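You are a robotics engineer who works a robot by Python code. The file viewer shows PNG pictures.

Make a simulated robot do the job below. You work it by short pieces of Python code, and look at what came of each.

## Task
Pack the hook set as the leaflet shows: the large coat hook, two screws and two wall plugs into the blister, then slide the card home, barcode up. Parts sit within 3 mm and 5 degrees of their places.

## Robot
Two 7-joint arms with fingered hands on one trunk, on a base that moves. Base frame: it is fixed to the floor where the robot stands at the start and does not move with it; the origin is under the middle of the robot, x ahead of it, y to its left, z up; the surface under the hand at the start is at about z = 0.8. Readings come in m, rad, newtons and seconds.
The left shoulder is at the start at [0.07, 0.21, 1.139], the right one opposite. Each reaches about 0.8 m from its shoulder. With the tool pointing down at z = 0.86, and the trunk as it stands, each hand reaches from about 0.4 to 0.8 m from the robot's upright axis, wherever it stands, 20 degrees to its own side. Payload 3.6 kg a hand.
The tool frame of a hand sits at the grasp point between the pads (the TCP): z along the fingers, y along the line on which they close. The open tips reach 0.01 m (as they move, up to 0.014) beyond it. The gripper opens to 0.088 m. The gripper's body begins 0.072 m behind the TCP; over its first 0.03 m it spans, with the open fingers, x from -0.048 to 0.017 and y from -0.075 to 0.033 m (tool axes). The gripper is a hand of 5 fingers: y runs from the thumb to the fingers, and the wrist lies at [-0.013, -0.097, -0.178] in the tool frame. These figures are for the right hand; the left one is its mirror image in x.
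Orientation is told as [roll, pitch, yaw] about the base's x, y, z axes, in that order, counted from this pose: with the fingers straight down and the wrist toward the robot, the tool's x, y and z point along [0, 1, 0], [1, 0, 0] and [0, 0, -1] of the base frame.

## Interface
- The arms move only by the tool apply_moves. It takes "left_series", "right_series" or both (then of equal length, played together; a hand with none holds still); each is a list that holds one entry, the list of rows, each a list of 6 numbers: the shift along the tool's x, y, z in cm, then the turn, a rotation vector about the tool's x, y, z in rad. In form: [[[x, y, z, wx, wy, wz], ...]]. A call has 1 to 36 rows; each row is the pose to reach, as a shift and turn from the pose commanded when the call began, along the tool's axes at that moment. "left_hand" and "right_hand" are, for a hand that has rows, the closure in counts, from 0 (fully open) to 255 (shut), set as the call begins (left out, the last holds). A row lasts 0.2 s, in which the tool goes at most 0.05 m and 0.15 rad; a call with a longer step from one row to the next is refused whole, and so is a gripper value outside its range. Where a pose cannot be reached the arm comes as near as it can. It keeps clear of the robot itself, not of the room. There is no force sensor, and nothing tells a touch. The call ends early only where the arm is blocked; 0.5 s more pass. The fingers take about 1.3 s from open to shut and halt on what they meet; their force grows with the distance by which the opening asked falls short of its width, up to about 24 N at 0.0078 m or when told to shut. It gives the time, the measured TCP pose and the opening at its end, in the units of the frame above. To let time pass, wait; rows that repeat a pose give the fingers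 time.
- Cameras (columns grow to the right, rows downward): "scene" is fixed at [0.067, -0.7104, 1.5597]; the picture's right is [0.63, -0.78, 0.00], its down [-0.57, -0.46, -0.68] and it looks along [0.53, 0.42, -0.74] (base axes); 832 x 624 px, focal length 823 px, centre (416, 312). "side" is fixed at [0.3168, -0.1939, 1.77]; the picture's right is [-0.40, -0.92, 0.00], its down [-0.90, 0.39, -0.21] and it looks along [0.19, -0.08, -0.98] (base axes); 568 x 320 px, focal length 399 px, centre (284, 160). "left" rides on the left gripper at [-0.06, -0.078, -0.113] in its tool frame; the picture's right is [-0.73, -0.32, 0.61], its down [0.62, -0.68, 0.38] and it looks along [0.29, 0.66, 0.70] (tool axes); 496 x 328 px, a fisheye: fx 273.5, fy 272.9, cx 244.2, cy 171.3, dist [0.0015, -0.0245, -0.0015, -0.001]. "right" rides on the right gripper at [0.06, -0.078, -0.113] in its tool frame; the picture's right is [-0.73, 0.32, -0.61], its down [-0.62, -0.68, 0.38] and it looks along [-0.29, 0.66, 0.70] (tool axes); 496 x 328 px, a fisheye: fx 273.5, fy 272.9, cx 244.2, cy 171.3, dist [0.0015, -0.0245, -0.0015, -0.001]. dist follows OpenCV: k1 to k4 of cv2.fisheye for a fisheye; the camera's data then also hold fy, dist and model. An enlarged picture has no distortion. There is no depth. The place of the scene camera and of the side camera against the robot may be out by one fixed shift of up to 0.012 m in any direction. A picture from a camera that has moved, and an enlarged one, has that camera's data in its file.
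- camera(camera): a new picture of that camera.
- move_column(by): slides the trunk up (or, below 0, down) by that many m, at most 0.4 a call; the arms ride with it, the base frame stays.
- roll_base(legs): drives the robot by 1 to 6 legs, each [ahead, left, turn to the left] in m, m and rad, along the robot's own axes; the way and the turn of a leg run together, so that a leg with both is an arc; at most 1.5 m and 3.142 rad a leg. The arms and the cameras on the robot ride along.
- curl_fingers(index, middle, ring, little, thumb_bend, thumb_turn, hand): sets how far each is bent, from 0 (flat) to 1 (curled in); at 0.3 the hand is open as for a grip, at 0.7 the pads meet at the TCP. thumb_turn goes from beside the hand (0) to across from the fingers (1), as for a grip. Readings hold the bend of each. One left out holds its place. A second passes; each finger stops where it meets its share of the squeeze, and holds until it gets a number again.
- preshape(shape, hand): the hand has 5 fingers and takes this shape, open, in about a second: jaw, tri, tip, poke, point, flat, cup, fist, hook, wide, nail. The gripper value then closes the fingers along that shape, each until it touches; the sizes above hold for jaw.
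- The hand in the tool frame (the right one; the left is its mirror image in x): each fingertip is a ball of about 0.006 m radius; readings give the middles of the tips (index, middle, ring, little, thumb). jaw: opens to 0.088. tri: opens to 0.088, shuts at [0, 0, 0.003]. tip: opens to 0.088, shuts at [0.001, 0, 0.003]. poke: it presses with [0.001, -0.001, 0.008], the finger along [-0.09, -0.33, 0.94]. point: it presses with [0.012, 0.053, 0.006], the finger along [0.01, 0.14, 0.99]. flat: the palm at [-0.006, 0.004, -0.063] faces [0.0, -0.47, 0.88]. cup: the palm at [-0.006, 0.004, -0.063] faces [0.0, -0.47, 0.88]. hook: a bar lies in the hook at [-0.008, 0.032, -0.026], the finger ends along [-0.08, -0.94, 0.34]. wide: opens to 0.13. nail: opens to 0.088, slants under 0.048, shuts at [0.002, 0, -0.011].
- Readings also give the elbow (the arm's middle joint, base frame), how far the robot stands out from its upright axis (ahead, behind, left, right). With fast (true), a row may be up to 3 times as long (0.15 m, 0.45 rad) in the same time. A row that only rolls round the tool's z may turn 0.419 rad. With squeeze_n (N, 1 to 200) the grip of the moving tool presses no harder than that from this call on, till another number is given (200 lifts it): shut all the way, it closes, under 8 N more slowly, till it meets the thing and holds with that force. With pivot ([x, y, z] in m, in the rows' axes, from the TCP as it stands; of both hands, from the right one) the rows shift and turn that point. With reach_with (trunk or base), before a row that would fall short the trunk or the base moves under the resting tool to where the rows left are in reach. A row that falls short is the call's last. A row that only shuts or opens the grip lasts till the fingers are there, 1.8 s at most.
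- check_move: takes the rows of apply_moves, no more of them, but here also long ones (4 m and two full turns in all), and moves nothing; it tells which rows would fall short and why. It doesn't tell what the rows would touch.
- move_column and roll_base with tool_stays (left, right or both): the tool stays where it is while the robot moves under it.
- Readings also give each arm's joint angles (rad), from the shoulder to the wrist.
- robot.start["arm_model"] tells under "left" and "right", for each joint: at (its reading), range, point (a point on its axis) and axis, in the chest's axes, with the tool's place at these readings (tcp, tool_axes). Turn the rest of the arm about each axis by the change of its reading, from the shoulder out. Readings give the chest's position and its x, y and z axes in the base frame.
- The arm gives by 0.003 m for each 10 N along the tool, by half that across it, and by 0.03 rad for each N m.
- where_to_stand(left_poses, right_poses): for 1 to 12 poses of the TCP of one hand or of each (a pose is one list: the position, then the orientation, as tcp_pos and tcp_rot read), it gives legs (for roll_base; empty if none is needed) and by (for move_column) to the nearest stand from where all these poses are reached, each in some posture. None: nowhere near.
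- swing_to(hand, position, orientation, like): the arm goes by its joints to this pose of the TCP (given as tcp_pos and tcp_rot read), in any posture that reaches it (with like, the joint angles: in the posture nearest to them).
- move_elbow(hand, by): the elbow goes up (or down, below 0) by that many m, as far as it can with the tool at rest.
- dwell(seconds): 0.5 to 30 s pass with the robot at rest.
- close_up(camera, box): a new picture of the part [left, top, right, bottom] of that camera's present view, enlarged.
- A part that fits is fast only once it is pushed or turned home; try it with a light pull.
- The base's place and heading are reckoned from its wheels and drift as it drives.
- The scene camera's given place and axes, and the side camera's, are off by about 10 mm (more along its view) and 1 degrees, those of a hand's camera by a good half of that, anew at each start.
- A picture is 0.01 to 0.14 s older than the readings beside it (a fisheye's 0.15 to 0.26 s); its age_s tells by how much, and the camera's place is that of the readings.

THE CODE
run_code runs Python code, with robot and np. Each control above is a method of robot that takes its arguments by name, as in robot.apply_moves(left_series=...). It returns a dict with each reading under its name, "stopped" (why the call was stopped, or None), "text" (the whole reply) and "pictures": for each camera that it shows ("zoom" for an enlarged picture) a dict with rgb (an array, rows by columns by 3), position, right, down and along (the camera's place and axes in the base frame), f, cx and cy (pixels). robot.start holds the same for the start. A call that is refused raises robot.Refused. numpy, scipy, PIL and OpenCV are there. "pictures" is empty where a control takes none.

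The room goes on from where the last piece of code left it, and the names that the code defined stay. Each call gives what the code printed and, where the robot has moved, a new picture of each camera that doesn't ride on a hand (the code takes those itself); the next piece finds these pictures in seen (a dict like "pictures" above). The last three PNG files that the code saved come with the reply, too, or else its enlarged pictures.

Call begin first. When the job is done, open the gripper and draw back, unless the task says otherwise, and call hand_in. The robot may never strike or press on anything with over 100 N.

Request:
begin()

```text
The code runs in /workdir/runs/start0.
clock: 0.0
left_tcp_pos: [0.4668, -0.0272, 1.1131]
left_tcp_rot: [0.0, 0.002, 0.002]
left_finger_gap: 0.0876
left_shape: jaw
left_bend: [0.3, 0.3, 0.3, 0.3, 0.3, 0.97]
left_fingertips: [[-0.0055, 0.0492, 0.0019], [0.0093, 0.0496, 0.0023], [0.023, 0.0505, -0.0011], [0.0368, 0.0482, -0.0163], [-0.0002, -0.0503, 0.0013]]
left_joint angles: [2.203, 0.3, -1.738, 1.866, 1.506, -1.41, 1.574]
left_elbow: [0.3154, 0.2719, 1.3141]
right_tcp_pos: [0.3763, -0.4, 1.1242]
right_tcp_rot: [0.002, 0.002, 0.0]
right_finger_gap: 0.0876
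right_shape: jaw
right_bend: [0.3, 0.3, 0.3, 0.3, 0.3, 0.97]
right_fingertips: [[0.0055, 0.0493, 0.0017], [-0.0091, 0.0504, 0.003], [-0.023, 0.0503, -0.001], [-0.0361, 0.0483, -0.0157], [-0.0002, -0.0497, 0.0003]]
right_joint angles: [0.684, 2.135, -0.396, 2.168, 1.908, -1.0, 0.372]
right_elbow: [-0.0098, -0.4771, 1.2753]
trunk travel left (down, up): [-0.675, 0.265]
robot x, y, heading: [0.0003, -0.0016, -0.004]
stands out: [0.531, 0.267, 0.328, 0.551]
chest position: [0.0019, -0.001, 1.14]
chest axes: [[1.0, 0.0, -0.0018], [0.0, 1.0, 0.0014], [0.0018, -0.0014, 1.0]]
at 0 s; pictures: scene, side
```

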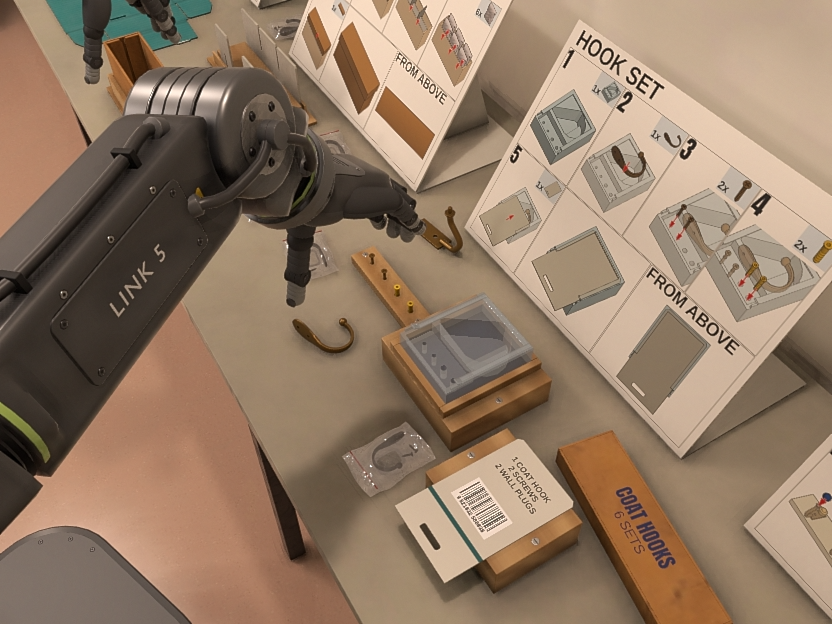

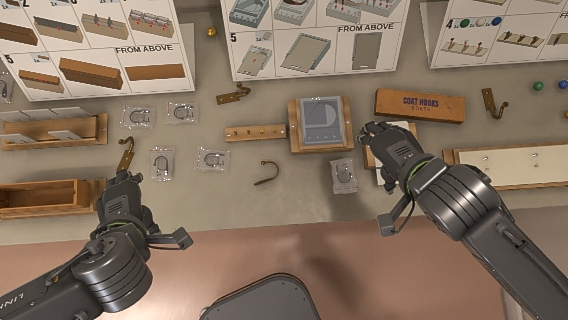

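```python
from PIL import Image
import os
def save(p,name):
    Image.fromarray(p['rgb'] if isinstance(p,dict) else p).save(name)
r=robot.close_up(camera='scene',box=[470,20,832,300]); save(r['pictures']['zoom'],'a.png')
print(r['text'])
print({k:v for k,v in r['pictures']['zoom'].items() if k!='rgb'}, r['pictures']['zoom']['rgb'].shape)
r=robot.close_up(camera='scene',box=[470,190,790,450]); save(r['pictures']['zoom'],'b.png')
r=robot.close_up(camera='scene',box=[280,230,570,450]); save(r['pictures']['zoom'],'c.png')
print(robot.start.keys())
print(robot.start['arm_model'])
```

```text
2.23 times; it has an f, cx and cy of its own
{'position': array([ 0.067 , -0.7104,  1.5597]), 'right': array([ 0.6266, -0.7793,  0.    ]), 'down': array([-0.5744, -0.4619, -0.6758]), 'along': array([ 0.5267,  0.4235, -0.7371]), 'f': 1833.3, 'cx': -95.1, 'cy': 650.7, 'age_s': 0.114} (624, 832, 3)
dict_keys(['stopped', 'text', 'clock', 'left_tcp_pos', 'left_tcp_rot', 'left_finger_gap', 'left_shape', 'left_bend', 'left_fingertips', 'left_joint angles', 'left_elbow', 'right_tcp_pos', 'right_tcp_rot', 'right_finger_gap', 'right_shape', 'right_bend', 'right_fingertips', 'right_joint angles', 'right_elbow', 'trunk travel left (down, up)', 'robot x, y, heading', 'stands out', 'chest position', 'chest axes', 'pictures', 'arm_model'])
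{'left': {'at': [2.20191, 0.2995, -1.7387, 1.86646, 1.50587, -1.41075, 1.57499], 'range': [[-1.15192, 2.96706], [-0.40143, 2.56563], [-2.56563, 2.56563], [0.03491, 2.51327], [-2.86234, 2.86234], [-1.41372, 1.41372], [-3.00197, 3.00197]], 'point': [[0.068, 0.144, 0.0001], [0.068, 0.2119, 0.0], [0.1389, 0.2391, 0.0519], [0.314, 0.2752, 0.1743], [0.3471, 0.1835, 0.1785], [0.3658, -0.012, 0.1532], [0.399, -0.0121, 0.1094]], 'axis': [[0.0, -1.0, 0.0014], [-0.5915, 0.0011, 0.8063], [-0.7704, -0.2959, -0.5647], [0.5434, 0.1585, -0.8244], [-0.0945, 0.9873, 0.1276], [-0.7972, 0.0018, -0.6038], [-0.6038, 0.0006, 0.7972]], 'slides': [False, False, False, False, False, False, False], 'tcp': [0.4631, -0.0248, -0.0243], 'tool_axes': [[-0.0015, 1.0, -0.002], [1.0, 0.0015, 0.0024], [0.0024, -0.002, -1.0]]}, 'right': {'at': [0.68399, 2.13401, -0.39584, 2.1677, 1.90677, -0.99955, 0.37088], 'range': [[-1.15192, 2.96706], [-0.40143, 2.56563], [-2.56563, 2.56563], [0.03491, 2.51327], [-2.86234, 2.86234], [-1.41372, 1.41372], [-3.00197, 3.00197]], 'point': [[0.0679, -0.1408, 0.0005], [0.0679, -0.2087, 0.0006], [0.0368, -0.2865, 0.0387], [-0.009, -0.4739, 0.1374], [0.0866, -0.4692, 0.1567], [0.275, -0.4088, 0.165], [0.3082, -0.4088, 0.1212]], 'axis': [[0.0, -1.0, 0.0014], [-0.7739, -0.0009, -0.6333], [-0.3382, -0.8449, 0.4144], [-0.1957, 0.4938, 0.8473], [0.9514, 0.305, 0.0419], [0.2889, -0.9316, 0.2205], [0.6039, -0.0014, -0.7971]], 'slides': [False, False, False, False, False, False, False], 'tcp': [0.3723, -0.3965, -0.0126], 'tool_axes': [[0.0, 1.0, -0.0017], [1.0, 0.0, 0.0026], [0.0026, -0.0017, -1.0]]}}
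at 0 s; pictures: a.png, b.png, c.png
```

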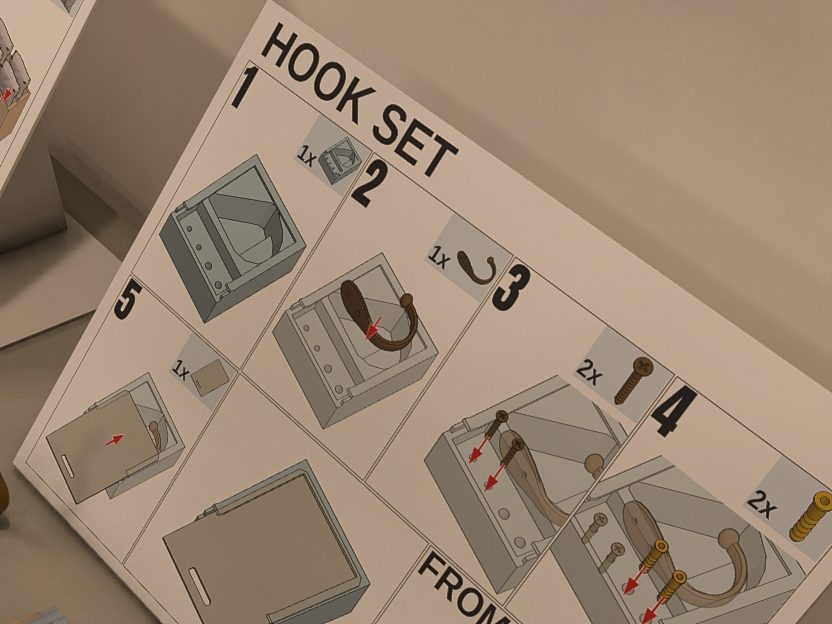

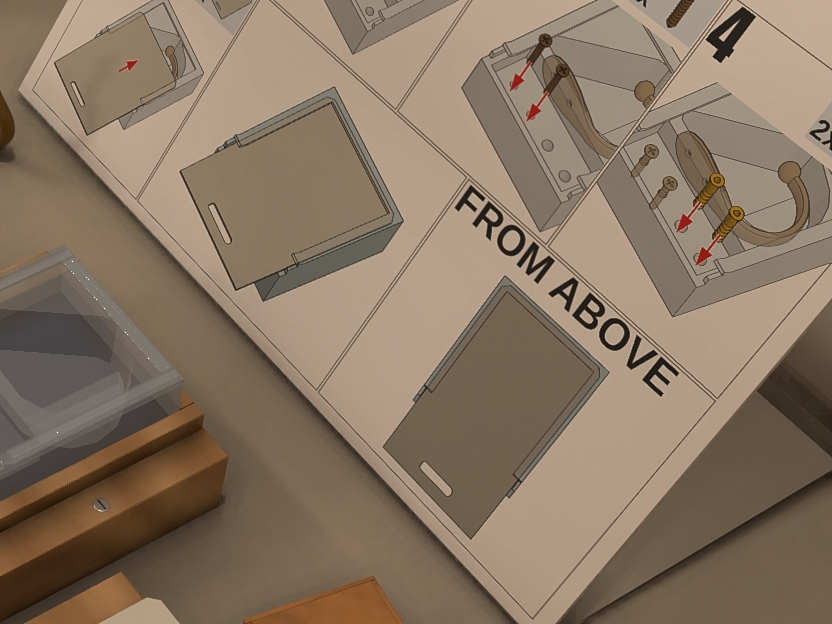

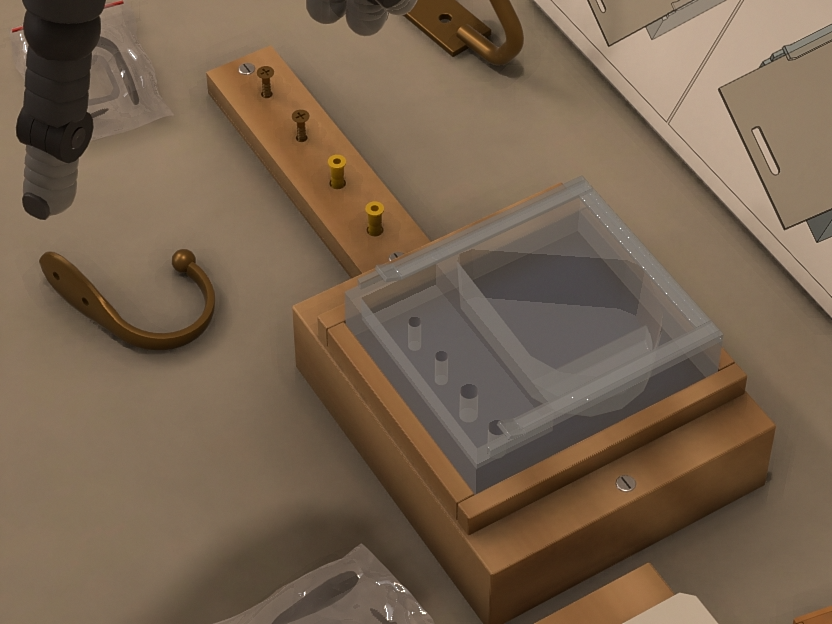

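```python
r=robot.close_up(camera='side',box=[200,70,400,220]); save(r['pictures']['zoom'],'a.png'); S1=r['pictures']['zoom']
print({k:v for k,v in r['pictures']['zoom'].items() if k!='rgb'}, r['pictures']['zoom']['rgb'].shape)
r=robot.close_up(camera='scene',box=[520,70,680,220]); save(r['pictures']['zoom'],'b.png')
r=robot.close_up(camera='scene',box=[640,170,832,330]); save(r['pictures']['zoom'],'c.png')
```

```text
{'position': array([ 0.3168, -0.1939,  1.77  ]), 'right': array([-0.4013, -0.9159,  0.    ]), 'down': array([-0.8964,  0.3928, -0.2056]), 'along': array([ 0.1883, -0.0825, -0.9786]), 'f': 850.4, 'cx': 249.9, 'cy': 192.0, 'age_s': 0.117} (320, 568, 3)
at 0 s; pictures: a.png, b.png, c.png
```

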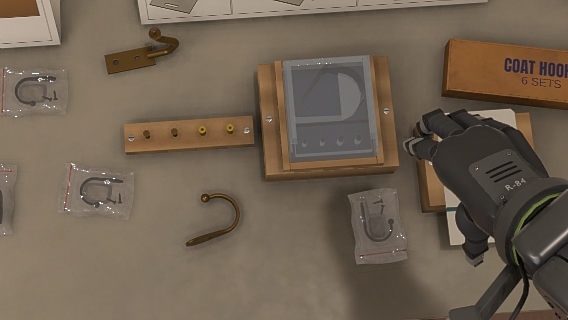

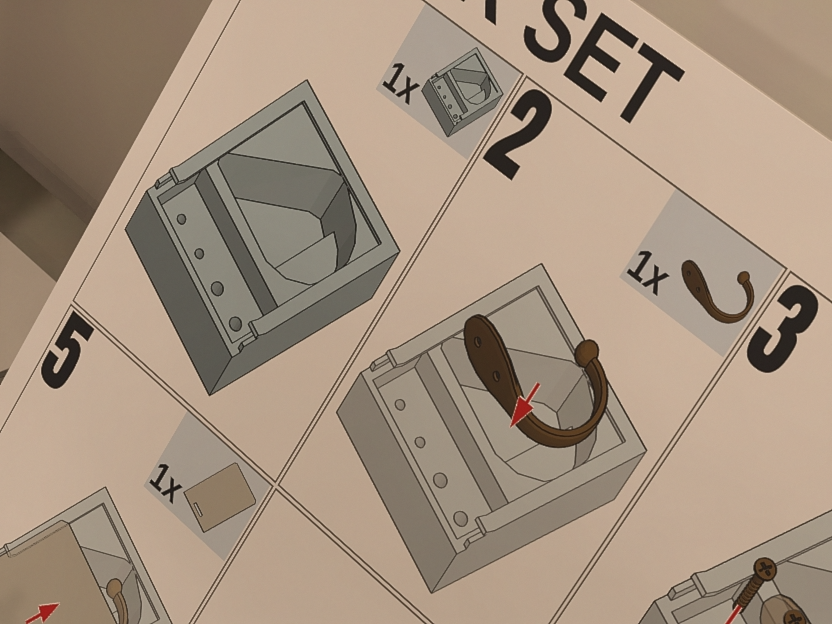

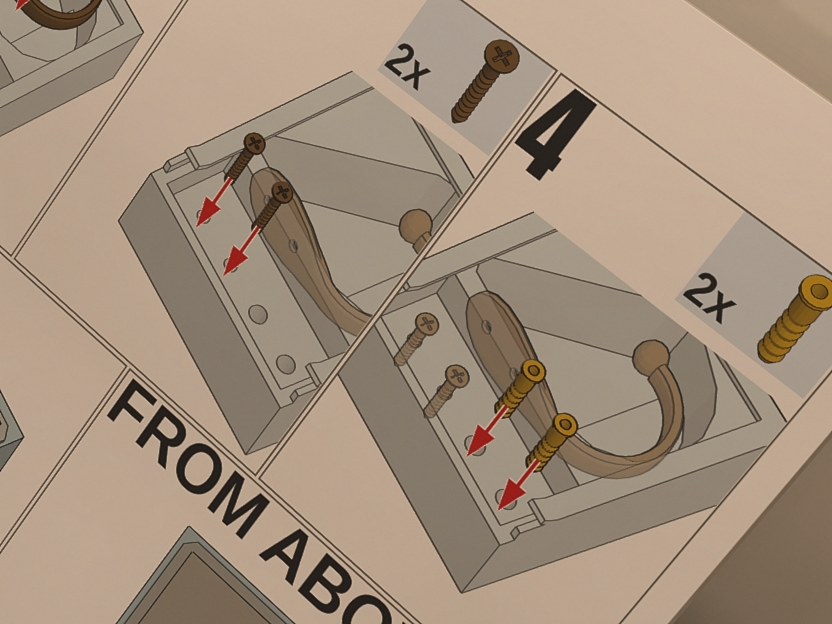

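```python
r=robot.close_up(camera='scene',box=[385,280,545,410]); save(r['pictures']['zoom'],'a.png'); C1=r['pictures']['zoom']
r=robot.close_up(camera='scene',box=[380,420,600,600]); save(r['pictures']['zoom'],'b.png'); C2=r['pictures']['zoom']
r=robot.close_up(camera='scene',box=[280,240,430,360]); save(r['pictures']['zoom'],'c.png'); C3=r['pictures']['zoom']
```

```text
at 0 s; pictures: a.png, b.png, c.png
```

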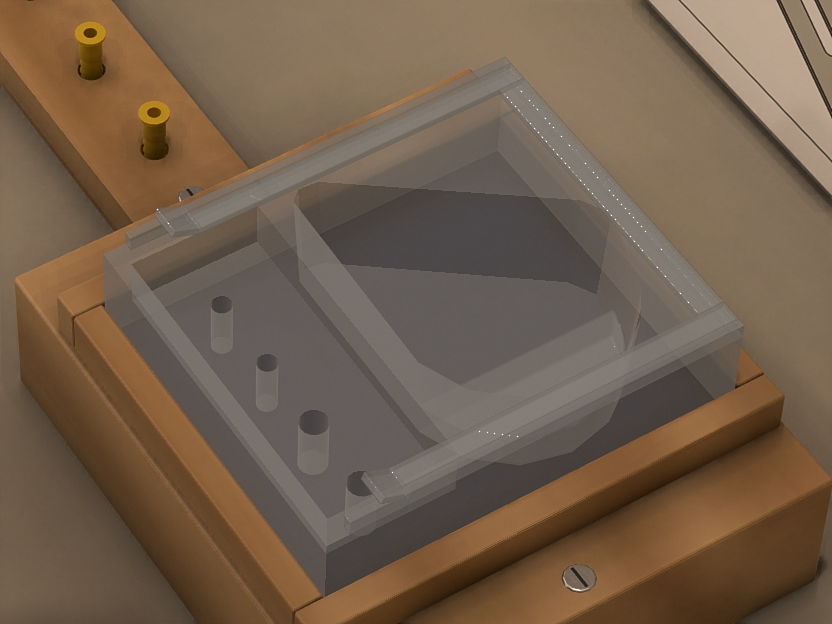

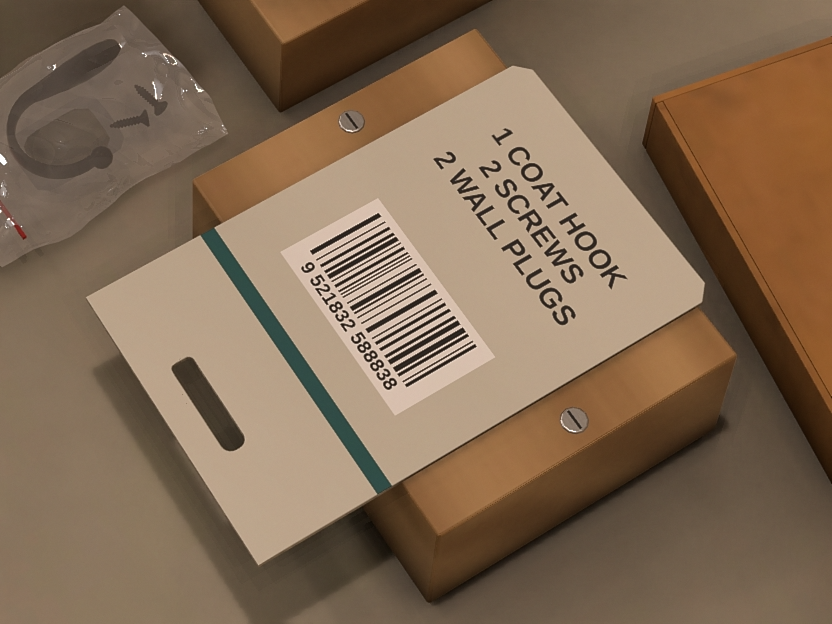

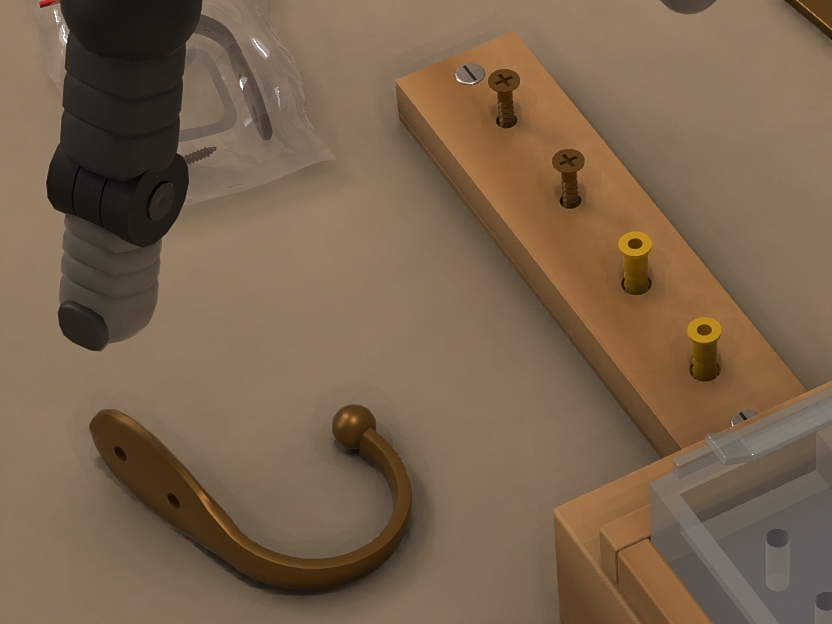

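```python
import cv2, time
from scipy.spatial.transform import Rotation as Rot
from scipy.optimize import least_squares
np.set_printoptions(precision=4,suppress=True,linewidth=160)
R0=np.array([[0,1,0],[1,0,0],[0,0,-1.]])
def Rm(rpy): return Rot.from_euler('xyz',rpy).as_matrix()@R0
def rpy_of(R): return Rot.from_matrix(R@R0.T).as_euler('xyz')
def camR(p): return np.stack([p['right'],p['down'],p['along']],1).astype(float)
def ray(p,u,v):
    if 'dist' in p and p['dist'] is not None:
        K=np.array([[p['f'],0,p['cx']],[0,p.get('fy',p['f']),p['cy']],[0,0,1.]])
        q=cv2.fisheye.undistortPoints(np.array([[[u,v]]],float),K,np.array(p['dist'],float))[0,0]
        d=np.array([q[0],q[1],1])
    else: d=np.array([(u-p['cx'])/p['f'],(v-p['cy'])/p.get('fy',p['f']),1])
    d=camR(p)@d
    return np.array(p['position'],float),d/np.linalg.norm(d)
def proj(p,X):
    X=np.atleast_2d(X); c=(X-np.array(p['position']))@camR(p)
    if 'dist' in p and p['dist'] is not None:
        r=np.hypot(c[:,0],c[:,1]); th=np.arctan2(r,c[:,2]); k=p['dist']
        td=th*(1+k[0]*th**2+k[1]*th**4+k[2]*th**6+k[3]*th**8)
        return np.stack([p['f']*td*c[:,0]/r+p['cx'],p.get('fy',p['f'])*td*c[:,1]/r+p['cy']],1)
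    return np.stack([p['f']*c[:,0]/c[:,2]+p['cx'],p.get('fy',p['f'])*c[:,1]/c[:,2]+p['cy']],1)
def onz(p,u,v,z):
    o,d=ray(p,u,v); return o+d*(z-o[2])/d[2]
def tri(obs):
    A=np.zeros((3,3));b=np.zeros(3);rs=[]
    for p,u,v in obs:
        o,d=ray(p,u,v);M=np.eye(3)-np.outer(d,d);A+=M;b+=M@o;rs.append((o,M))
    X=np.linalg.solve(A,b)
    return X,[round(float(np.linalg.norm(M@(X-o))*1000),2) for o,M in rs]
r=robot.close_up(camera='side',box=[215,90,365,175]); save(r['pictures']['zoom'],'a.png'); S2=r['pictures']['zoom']
r=robot.close_up(camera='side',box=[275,90,370,160]); save(r['pictures']['zoom'],'b.png'); S3=r['pictures']['zoom']
r=robot.close_up(camera='side',box=[215,120,310,190]); save(r['pictures']['zoom'],'c.png'); S4=r['pictures']['zoom']
for n,a,b in [('scr1',(504,80),(146,134)),('scr2',(568,160),(174,132)),('pl1',(635,244),(202,130)),('pl2',(704,330),(230,128)),('ball',(353,426),(205,198)),('stripscrew',(470,74),(131,137))]:
    print(n,tri([(C3,*a),(S1,*b)]))
```

```text
scr1 (array([ 0.6088, -0.1953,  0.8475]), [7.41, 7.41])
scr2 (array([ 0.5981, -0.2249,  0.8472]), [7.09, 7.09])
pl1 (array([ 0.5875, -0.2546,  0.8465]), [6.78, 6.78])
pl2 (array([ 0.5768, -0.2844,  0.8464]), [6.47, 6.47])
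ball (array([ 0.5184, -0.2275,  0.8248]), [6.47, 6.47])
stripscrew (array([ 0.6161, -0.1779,  0.8341]), [6.87, 6.87])
at 0 s; pictures: a.png, b.png, c.png
```

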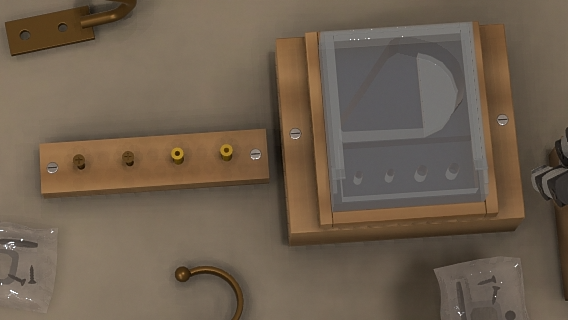

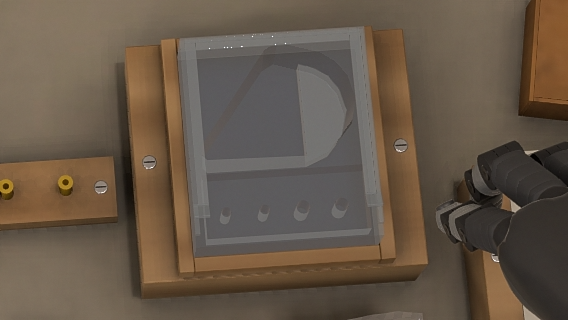

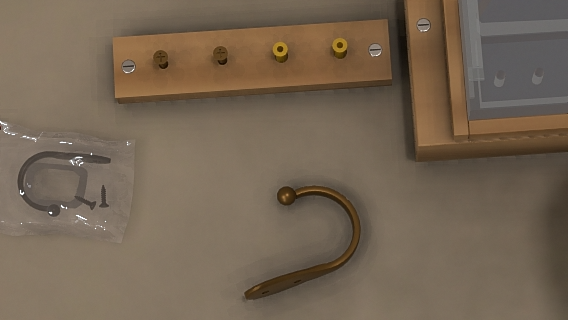

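```python
ST={'right':{'p':np.array(robot.start['right_tcp_pos'],float),'R':Rm(robot.start['right_tcp_rot'])},
    'left':{'p':np.array(robot.start['left_tcp_pos'],float),'R':Rm(robot.start['left_tcp_rot'])}}
LAST=[robot.start]
def meas(h='right',r=None):
    r=r or LAST[0]
    return np.array(r[h+'_tcp_pos'],float),Rm(r[h+'_tcp_rot'])
def rows_to(p,R,h='right',step=0.03,astep=0.12,n=None):
    p0,Rc=ST[h]['p'],ST[h]['R']
    d=Rc.T@(np.array(p)-p0); w=Rot.from_matrix(Rc.T@R).as_rotvec()
    if n is None: n=int(max(1,np.ceil(np.linalg.norm(d)/step),np.ceil(np.linalg.norm(w)/astep)))
    return [[float(x) for x in list(d*100*(i/n))+list(w*(i/n))] for i in range(1,n+1)]
def go(p=None,R=None,h='right',step=0.03,astep=0.12,grip=None,hold=0,quiet=False,**kw):
    p=ST[h]['p'] if p is None else np.array(p,float); R=ST[h]['R'] if R is None else R
    rows=rows_to(p,R,h,step,astep)
    if len(rows)+hold>36:
        k=30/len(rows); pm=ST[h]['p']+(p-ST[h]['p'])*k
        Rmid=ST[h]['R']@Rot.from_rotvec(Rot.from_matrix(ST[h]['R'].T@R).as_rotvec()*k).as_matrix()
        r=go(pm,Rmid,h,step*1.0001,astep*1.0001,grip,0,quiet,**kw)
        if r['stopped']: return r
        return go(p,R,h,step,astep,None,hold,quiet,**kw)
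    rows+= [rows[-1]]*hold
    a={h+'_series':[rows]}
    if grip is not None: a[h+'_hand']=int(grip)
    r=robot.apply_moves(**a,**kw); LAST[0]=r
    pm,Rmm=meas(h,r)
    if r['stopped']:
        print('STOPPED',r['stopped'],r['text']); ST[h]['p'],ST[h]['R']=pm,Rmm
    else:
        ST[h]['p'],ST[h]['R']=p,R
    if not quiet: print('at',pm,'rpy',np.array(r[h+'_tcp_rot']),'err mm',(pm-p)*1000,'gap',r[h+'_finger_gap'],'t',r['clock'])
    return r
def chk(p,R,h='right'):
    r=robot.check_move(**{h+'_series':[rows_to(p,R,h,0.04,0.14)]}); return r['text']
def cam(c='right'):
    return robot.camera(camera=c)['pictures'][c]
def zoom(c,box):
    return robot.close_up(camera=c,box=[int(round(b)) for b in box])['pictures']['zoom']
YAW=-0.345
for nm,uv in [('leaflet L',(235,81)),('leaflet R',(396,72)),('edge1',(200,243)),('edge2',(500,212))]:
    print(nm,onz(robot.start['pictures']['side'],*uv,0.81))
print(chk([0.52,-0.32,1.0],Rm([0,0,YAW])))
r=go([0.52,-0.32,1.0],Rm([0,0,YAW]))
print(r['text'])
P=cam(); save(P,'a.png'); print({k:v for k,v in P.items() if k!='rgb'})
```

```text
leaflet L [ 0.7419 -0.2428  0.81  ]
leaflet R [ 0.5981 -0.6327  0.81  ]
edge1 [ 0.3978 -0.0132  0.81  ]
edge2 [ 0.1773 -0.6976  0.81  ]
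every row is in reach
right fingertips at the last pose, as now bent (base frame): [[0.567, -0.331, 0.999], [0.563, -0.344, 0.998], [0.558, -0.357, 1.001], [0.552, -0.369, 1.017], [0.472, -0.302, 1.0]]
at [ 0.52   -0.3204  0.9991] rpy [ 0.     0.    -0.349] err mm [ 0.  -0.4 -0.9] gap 0.0875 t 2.0
clock: 2.0
left_tcp_pos: [0.4663, -0.0275, 1.1133]
left_tcp_rot: [0.002, 0.002, 0.002]
left_finger_gap: 0.0876
left_shape: jaw
left_bend: [0.3, 0.3, 0.3, 0.3, 0.3, 0.97]
left_fingertips: [[-0.0055, 0.0492, 0.0019], [0.0093, 0.0496, 0.0023], [0.023, 0.0505, -0.0011], [0.0368, 0.0482, -0.0163], [-0.0002, -0.0503, 0.0013]]
left_joint angles: [2.204, 0.297, -1.737, 1.868, 1.508, -1.414, 1.578]
left_elbow: [0.3174, 0.2748, 1.3142]
right_tcp_pos: [0.52, -0.3204, 0.9991]
right_tcp_rot: [0.0, 0.0, -0.349]
right_finger_gap: 0.0875
right_shape: jaw
right_bend: [0.3, 0.3, 0.3, 0.3, 0.3, 0.97]
right_fingertips: [[0.0055, 0.0493, 0.0017], [-0.0091, 0.0504, 0.003], [-0.023, 0.0503, -0.001], [-0.0361, 0.0483, -0.0157], [-0.0002, -0.0497, 0.0003]]
right_joint angles: [-0.501, 2.327, 0.297, 2.03, 1.309, -0.796, 1.457]
right_elbow: [0.1993, -0.428, 1.3169]
right joints allow a turn about the tool's z of: [1.047, -2.094]
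trunk travel left (down, up): [-0.675, 0.265]
robot x, y, heading: [0.0003, -0.0016, -0.004]
stands out: [0.58, 0.267, 0.328, 0.508]
chest position: [0.003, -0.0021, 1.1389]
chest axes: [[1.0, 0.0, -0.0026], [0.0, 1.0, 0.0012], [0.0026, -0.0012, 1.0]]
{'position': array([ 0.4682, -0.237 ,  1.1124]), 'right': array([ 0.0616, -0.7929,  0.6062]), 'down': array([-0.854 , -0.3562, -0.3792]), 'along': array([ 0.5166, -0.4943, -0.6991]), 'f': 273.5, 'cx': 244.2, 'cy': 171.3, 'fy': 272.9, 'dist': array([ 0.0015, -0.0245, -0.0015, -0.001 ]), 'model': 'fisheye', 'age_s': 0.237}
at 2 s; pictures: scene, side, a.png
```

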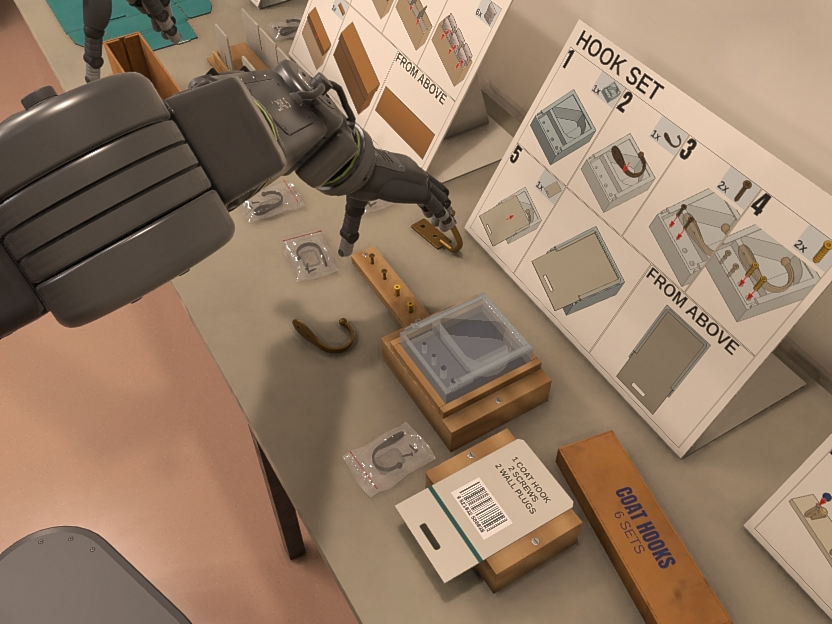

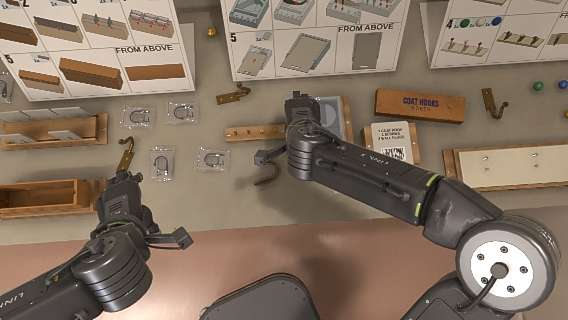

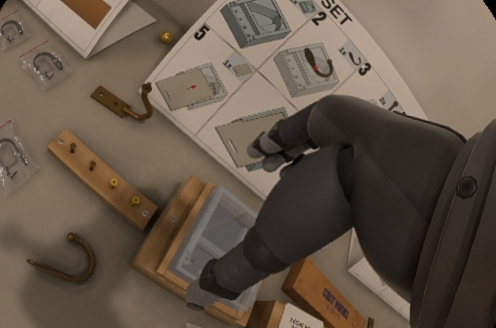

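```python
Z=zoom('right',[40,120,170,240]); save(Z,'a.png'); print({k:v for k,v in Z.items() if k!='rgb'},Z['rgb'].shape)
Z2=zoom('right',[85,165,168,220]); save(Z2,'b.png'); print({k:v for k,v in Z2.items() if k!='rgb'},Z2['rgb'].shape)
Z3=zoom('right',[15,220,110,290]); save(Z3,'c.png')
print(proj(P,[[0.5875,-0.2546,0.8465],[0.5768,-0.2844,0.8464]]))
```

```text
{'position': array([ 0.4682, -0.237 ,  1.1124]), 'right': array([ 0.0616, -0.7929,  0.6062]), 'down': array([-0.854 , -0.3562, -0.3792]), 'along': array([ 0.5166, -0.4943, -0.6991]), 'f': 720.7, 'cx': 696.2, 'cy': 216.6, 'age_s': 0.237} (496, 496, 3)
{'position': array([ 0.4682, -0.237 ,  1.1124]), 'right': array([ 0.0616, -0.7929,  0.6062]), 'down': array([-0.854 , -0.3562, -0.3792]), 'along': array([ 0.5166, -0.4943, -0.6991]), 'f': 1295.0, 'cx': 866.0, 'cy': 131.8, 'age_s': 0.237} (496, 496, 3)
[[107.7003 176.3788]
 [131.0413 195.4376]]
at 2 s; pictures: a.png, b.png, c.png
```

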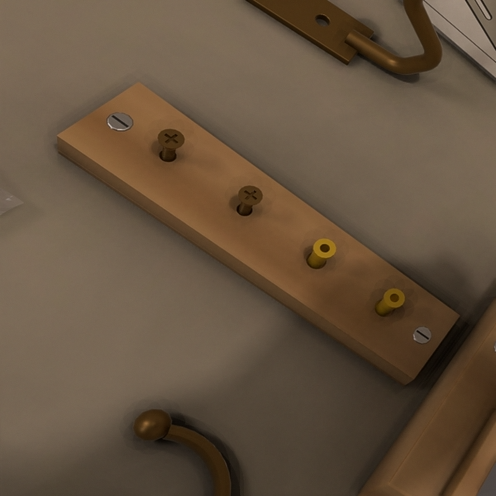

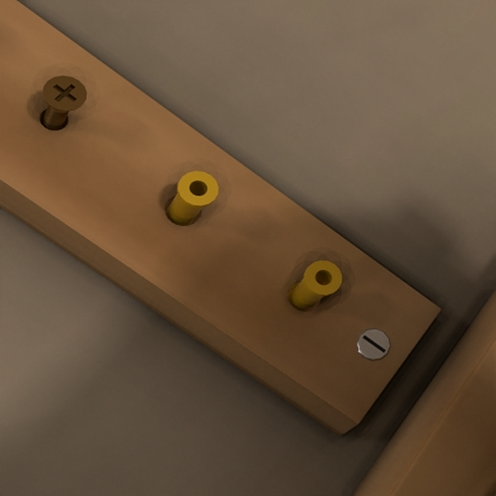

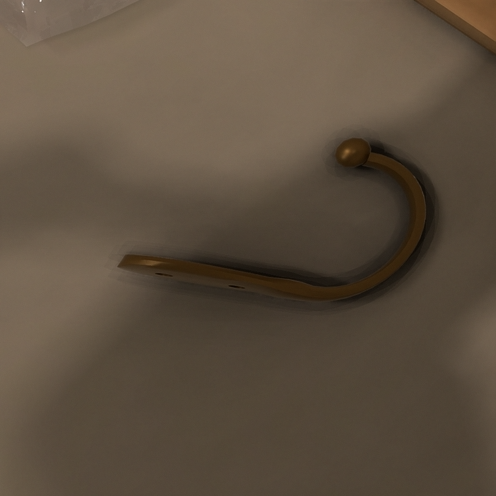

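```python
A_=np.array([np.cos(YAW),np.sin(YAW),0]); L_=np.array([-np.sin(YAW),np.cos(YAW),0]); Z_=np.array([0,0,1.])
def T(a,l,z): return a*A_+l*L_+z*Z_
def Ti(X): X=np.asarray(X); return np.stack([X@A_,X@L_,X@Z_],-1)
def rect(p,c,half=0.01,res=0.0001,hl=None):
    # top view on plane z=c[2]; up=ahead(A_), right=-L_
    hl=hl or half
    na=int(round(half/res)); nl=int(round(hl/res))
    ii,jj=np.mgrid[-na:na+1,-nl:nl+1]
    X=np.array(c)[None,None]-ii[...,None]*res*A_-jj[...,None]*res*L_
    uv=proj(p,X.reshape(-1,3)).reshape(ii.shape+(2,)).astype(np.float32)
    return cv2.remap(p['rgb'],uv[...,0],uv[...,1],cv2.INTER_CUBIC)
F0={'scr1':[0.6088,-0.1953,0.8475],'scr2':[0.5981,-0.2249,0.8472],'pl1':[0.5875,-0.2546,0.8465],'pl2':[0.5768,-0.2844,0.8464],'sL':[0.6161,-0.1779,0.8341]}
F0={k:np.array(v) for k,v in F0.items()}
F0['sR']=F0['sL']+onz(S3,101,187,0.834)-onz(S1,131,137,0.834)
F0['nR']=tri([(C1,579,577),(S3,401,145)])[0]
F0['nL']=F0['nR']+onz(S3,149,162,F0['nR'][2])-onz(S3,401,145,F0['nR'][2])
F0['cL']=onz(C2,351,121,F0['nR'][2])+F0['nR']-onz(C1,579,577,F0['nR'][2])
F0['cR']=onz(C2,574,420,F0['nR'][2])+F0['nR']-onz(C1,579,577,F0['nR'][2])
for k,v in F0.items(): print(k,Ti(v))
CAL=[]
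def collect():
    robot.dwell(seconds=0.6)
    P=cam(); d={'P':P,'pose':meas(),'cmd':(ST['right']['p'].copy(),ST['right']['R'].copy()),'z':{}}
    for k,X in F0.items():
        u,v=proj(P,X)[0]
        if 25<u<470 and 25<v<303:
            b=[np.clip(u-35,0,496-70),np.clip(v-35,0,328-70)]
            d['z'][k]=zoom('right',[b[0],b[1],b[0]+70,b[1]+70])
    CAL.append(d); return d
poses=[(0.60,-0.125,1.0,0,0,0),(0.62,-0.12,0.94,0,0,0),(0.60,-0.06,0.94,0,0,-0.6),(0.60,-0.14,0.95,0,0,0.5),(0.56,-0.2,0.95,0,0,0.0),(0.60,-0.24,0.96,0,0.25,0.0)]
for a,l,z,ro,pi,ya in poses:
    R=Rot.from_rotvec(Z_*ya).as_matrix()@Rot.from_rotvec(L_*pi).as_matrix()@Rot.from_rotvec(A_*ro).as_matrix()@Rm([0,0,YAW])
    t=chk(T(a,l,z),R)
    if not t.startswith('every'): print('skip',t); continue
    go(T(a,l,z),R); d=collect(); print(list(d['z']))
def mosaic(ims,nc):
    h=max(i.shape[0] for i in ims); w=max(i.shape[1] for i in ims)
    nr=-(-len(ims)//nc); M=np.zeros((nr*h,nc*w,3),np.uint8)
    for k,i in enumerate(ims): M[(k//nc)*h:(k//nc)*h+i.shape[0],(k%nc)*w:(k%nc)*w+i.shape[1]]=i
    return M
save(mosaic([d['P']['rgb'] for d in CAL],3),'a.png')
```

```text
scr1 [0.639  0.0221 0.8475]
scr2 [ 0.6389 -0.0094  0.8472]
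pl1 [ 0.639  -0.0409  0.8465]
pl2 [ 0.639  -0.0726  0.8464]
sL [0.64   0.0409 0.8341]
sR [ 0.6393 -0.0912  0.8341]
nR [ 0.6431 -0.249   0.8565]
nL [ 0.6428 -0.1169  0.8565]
cL [ 0.5802 -0.2898  0.8565]
cR [ 0.5787 -0.3981  0.8565]
at [ 0.5227 -0.3191  1.0017] rpy [ 0.002 -0.002 -0.347] err mm [0.3293 1.4524 1.7   ] gap 0.0875 t 3.6
['scr1', 'scr2', 'pl1', 'pl2', 'sL', 'sR', 'nR', 'nL']
at [ 0.5423 -0.3208  0.9405] rpy [ 0.002  0.    -0.349] err mm [-0.5832  1.811   0.5   ] gap 0.0875 t 5.4
['scr1', 'scr2', 'pl1', 'pl2', 'sL', 'sR', 'nR', 'nL']
at [ 0.544  -0.2583  0.9407] rpy [ 0.001  0.    -0.948] err mm [-0.3535  1.0825  0.7   ] gap 0.0875 t 7.6
['scr1', 'scr2', 'pl1', 'pl2', 'sL', 'sR', 'nR', 'nL', 'cL', 'cR']
at [ 0.5161 -0.3334  0.9505] rpy [-0.004 -0.006  0.154] err mm [-1.1977  1.2686  0.5   ] gap 0.0875 t 10.8
['scr1', 'scr2', 'pl1', 'pl2', 'sL', 'sR', 'nL']
at [ 0.4583 -0.3766  0.9502] rpy [ 0.004 -0.003 -0.343] err mm [-1.0629  1.0052  0.2   ] gap 0.0875 t 13.1
['scr1', 'scr2', 'pl1', 'pl2', 'sL', 'sR', 'nR', 'nL', 'cL']
at [ 0.4819 -0.4279  0.9606] rpy [ 0.003  0.251 -0.342] err mm [-1.5781  0.8761  0.6   ] gap 0.0875 t 14.9
['scr2', 'pl1', 'pl2', 'sR', 'nR', 'nL', 'cL']
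at 16 s; pictures: scene, side, a.png
```

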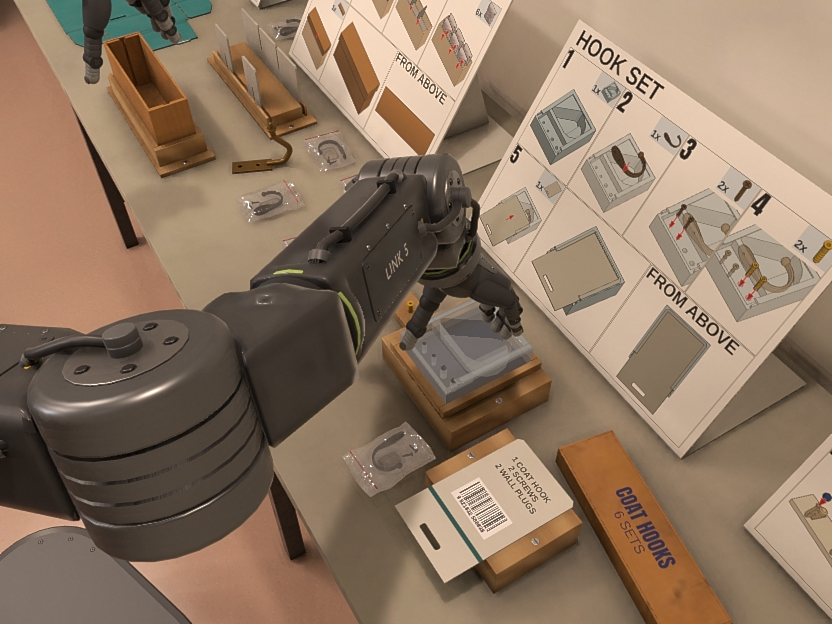

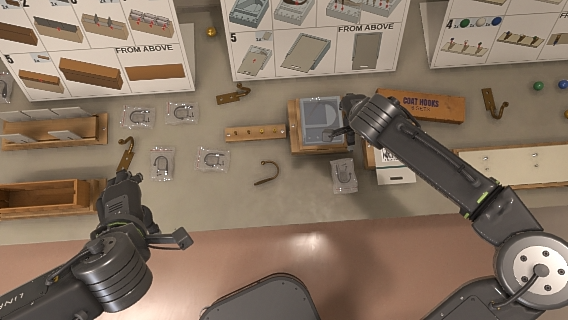

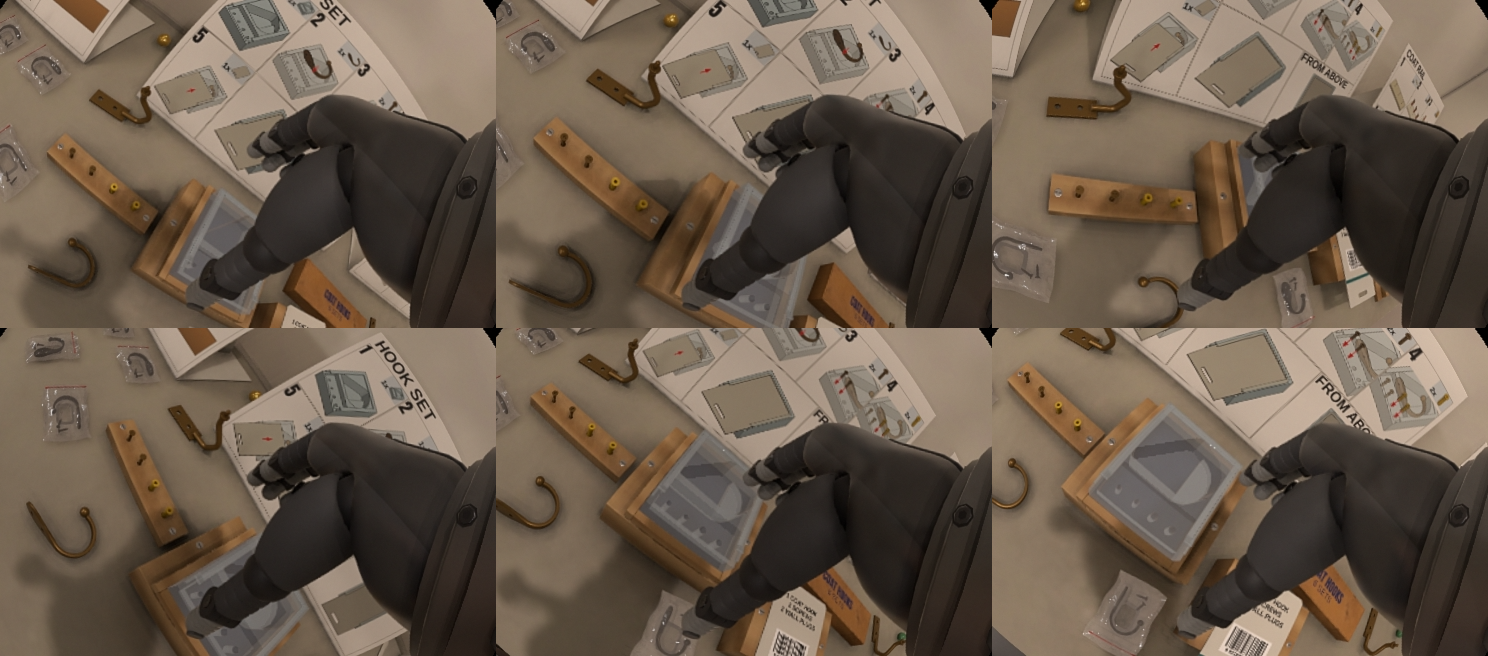

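```python
def zoomat(P,X,half,c='right'):
    u,v=proj(P,X)[0]; H,W=P['rgb'].shape[:2]
    b=[np.clip(u-half,0,W-2*half),np.clip(v-half,0,H-2*half)]
    return zoom(c,[b[0],b[1],b[0]+2*half,b[1]+2*half])
def RR(ya=0,pi=0,ro=0):
    return Rot.from_rotvec(Z_*ya).as_matrix()@Rot.from_rotvec(L_*pi).as_matrix()@Rot.from_rotvec(A_*ro).as_matrix()@Rm([0,0,YAW])
def blz(d):
    d['bl']=zoomat(d['P'],T(0.645,-0.183,0.865),80)
    d['bl_h']=zoomat(d['P'],T(0.61,-0.183,0.865),50)
    d['bl_p']=zoomat(d['P'],T(0.66,-0.183,0.865),55)
blz(CAL[-1])
for a,l,z,ro,pi,ya in [(0.64,-0.25,0.96,0,0.35,0.0),(0.66,-0.30,0.96,0.3,0.3,0.3),(0.56,-0.34,0.96,0,0.2,0.2),(0.52,-0.40,0.96,0,0.2,0.0),(0.55,-0.22,0.93,0,0.0,-0.3)]:
    R=RR(ya,pi,ro)
    t=chk(T(a,l,z),R)
    if not t.startswith('every'): print('skip',t); continue
    go(T(a,l,z),R); d=collect(); blz(d); print(list(d['z']))
    if l<-0.3: d['card']=zoomat(d['P'],T(0.56,-0.345,0.857),110)
save(mosaic([d['P']['rgb'] for d in CAL[6:]],3),'a.png')
save(mosaic([d['bl']['rgb'] for d in CAL[5:]],3),'b.png')
```

```text
at [ 0.5178 -0.4503  0.9612] rpy [ 0.003  0.354 -0.342] err mm [0.0609 1.4147 1.2   ] gap 0.0875 t 16.5
['pl1', 'pl2', 'sR', 'nR', 'nL', 'cL']
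at [ 0.5182 -0.5048  0.9598] rpy [ 0.3    0.298 -0.044] err mm [-1.4508  0.7324 -0.2   ] gap 0.0875 t 18.7
['scr1', 'scr2', 'pl1', 'pl2', 'sL', 'sR', 'nR', 'nL', 'cL']
at [ 0.4119 -0.5088  0.9604] rpy [-0.001  0.2   -0.144] err mm [-0.1154  0.5558  0.4   ] gap 0.0875 t 20.8
['nR', 'cL', 'cR']
at [ 0.3523 -0.5531  0.9607] rpy [ 0.001  0.204 -0.343] err mm [-1.7806 -0.8075  0.7   ] gap 0.0875 t 22.6
['nR', 'cL', 'cR']
at [ 0.4423 -0.3938  0.93  ] rpy [ 0.004  0.    -0.646] err mm [-0.8882 -0.7552  0.    ] gap 0.0875 t 27.4
['pl1', 'pl2', 'sR', 'nR', 'nL', 'cL', 'cR']
at 28 s; pictures: scene, side, a.png, b.png
```

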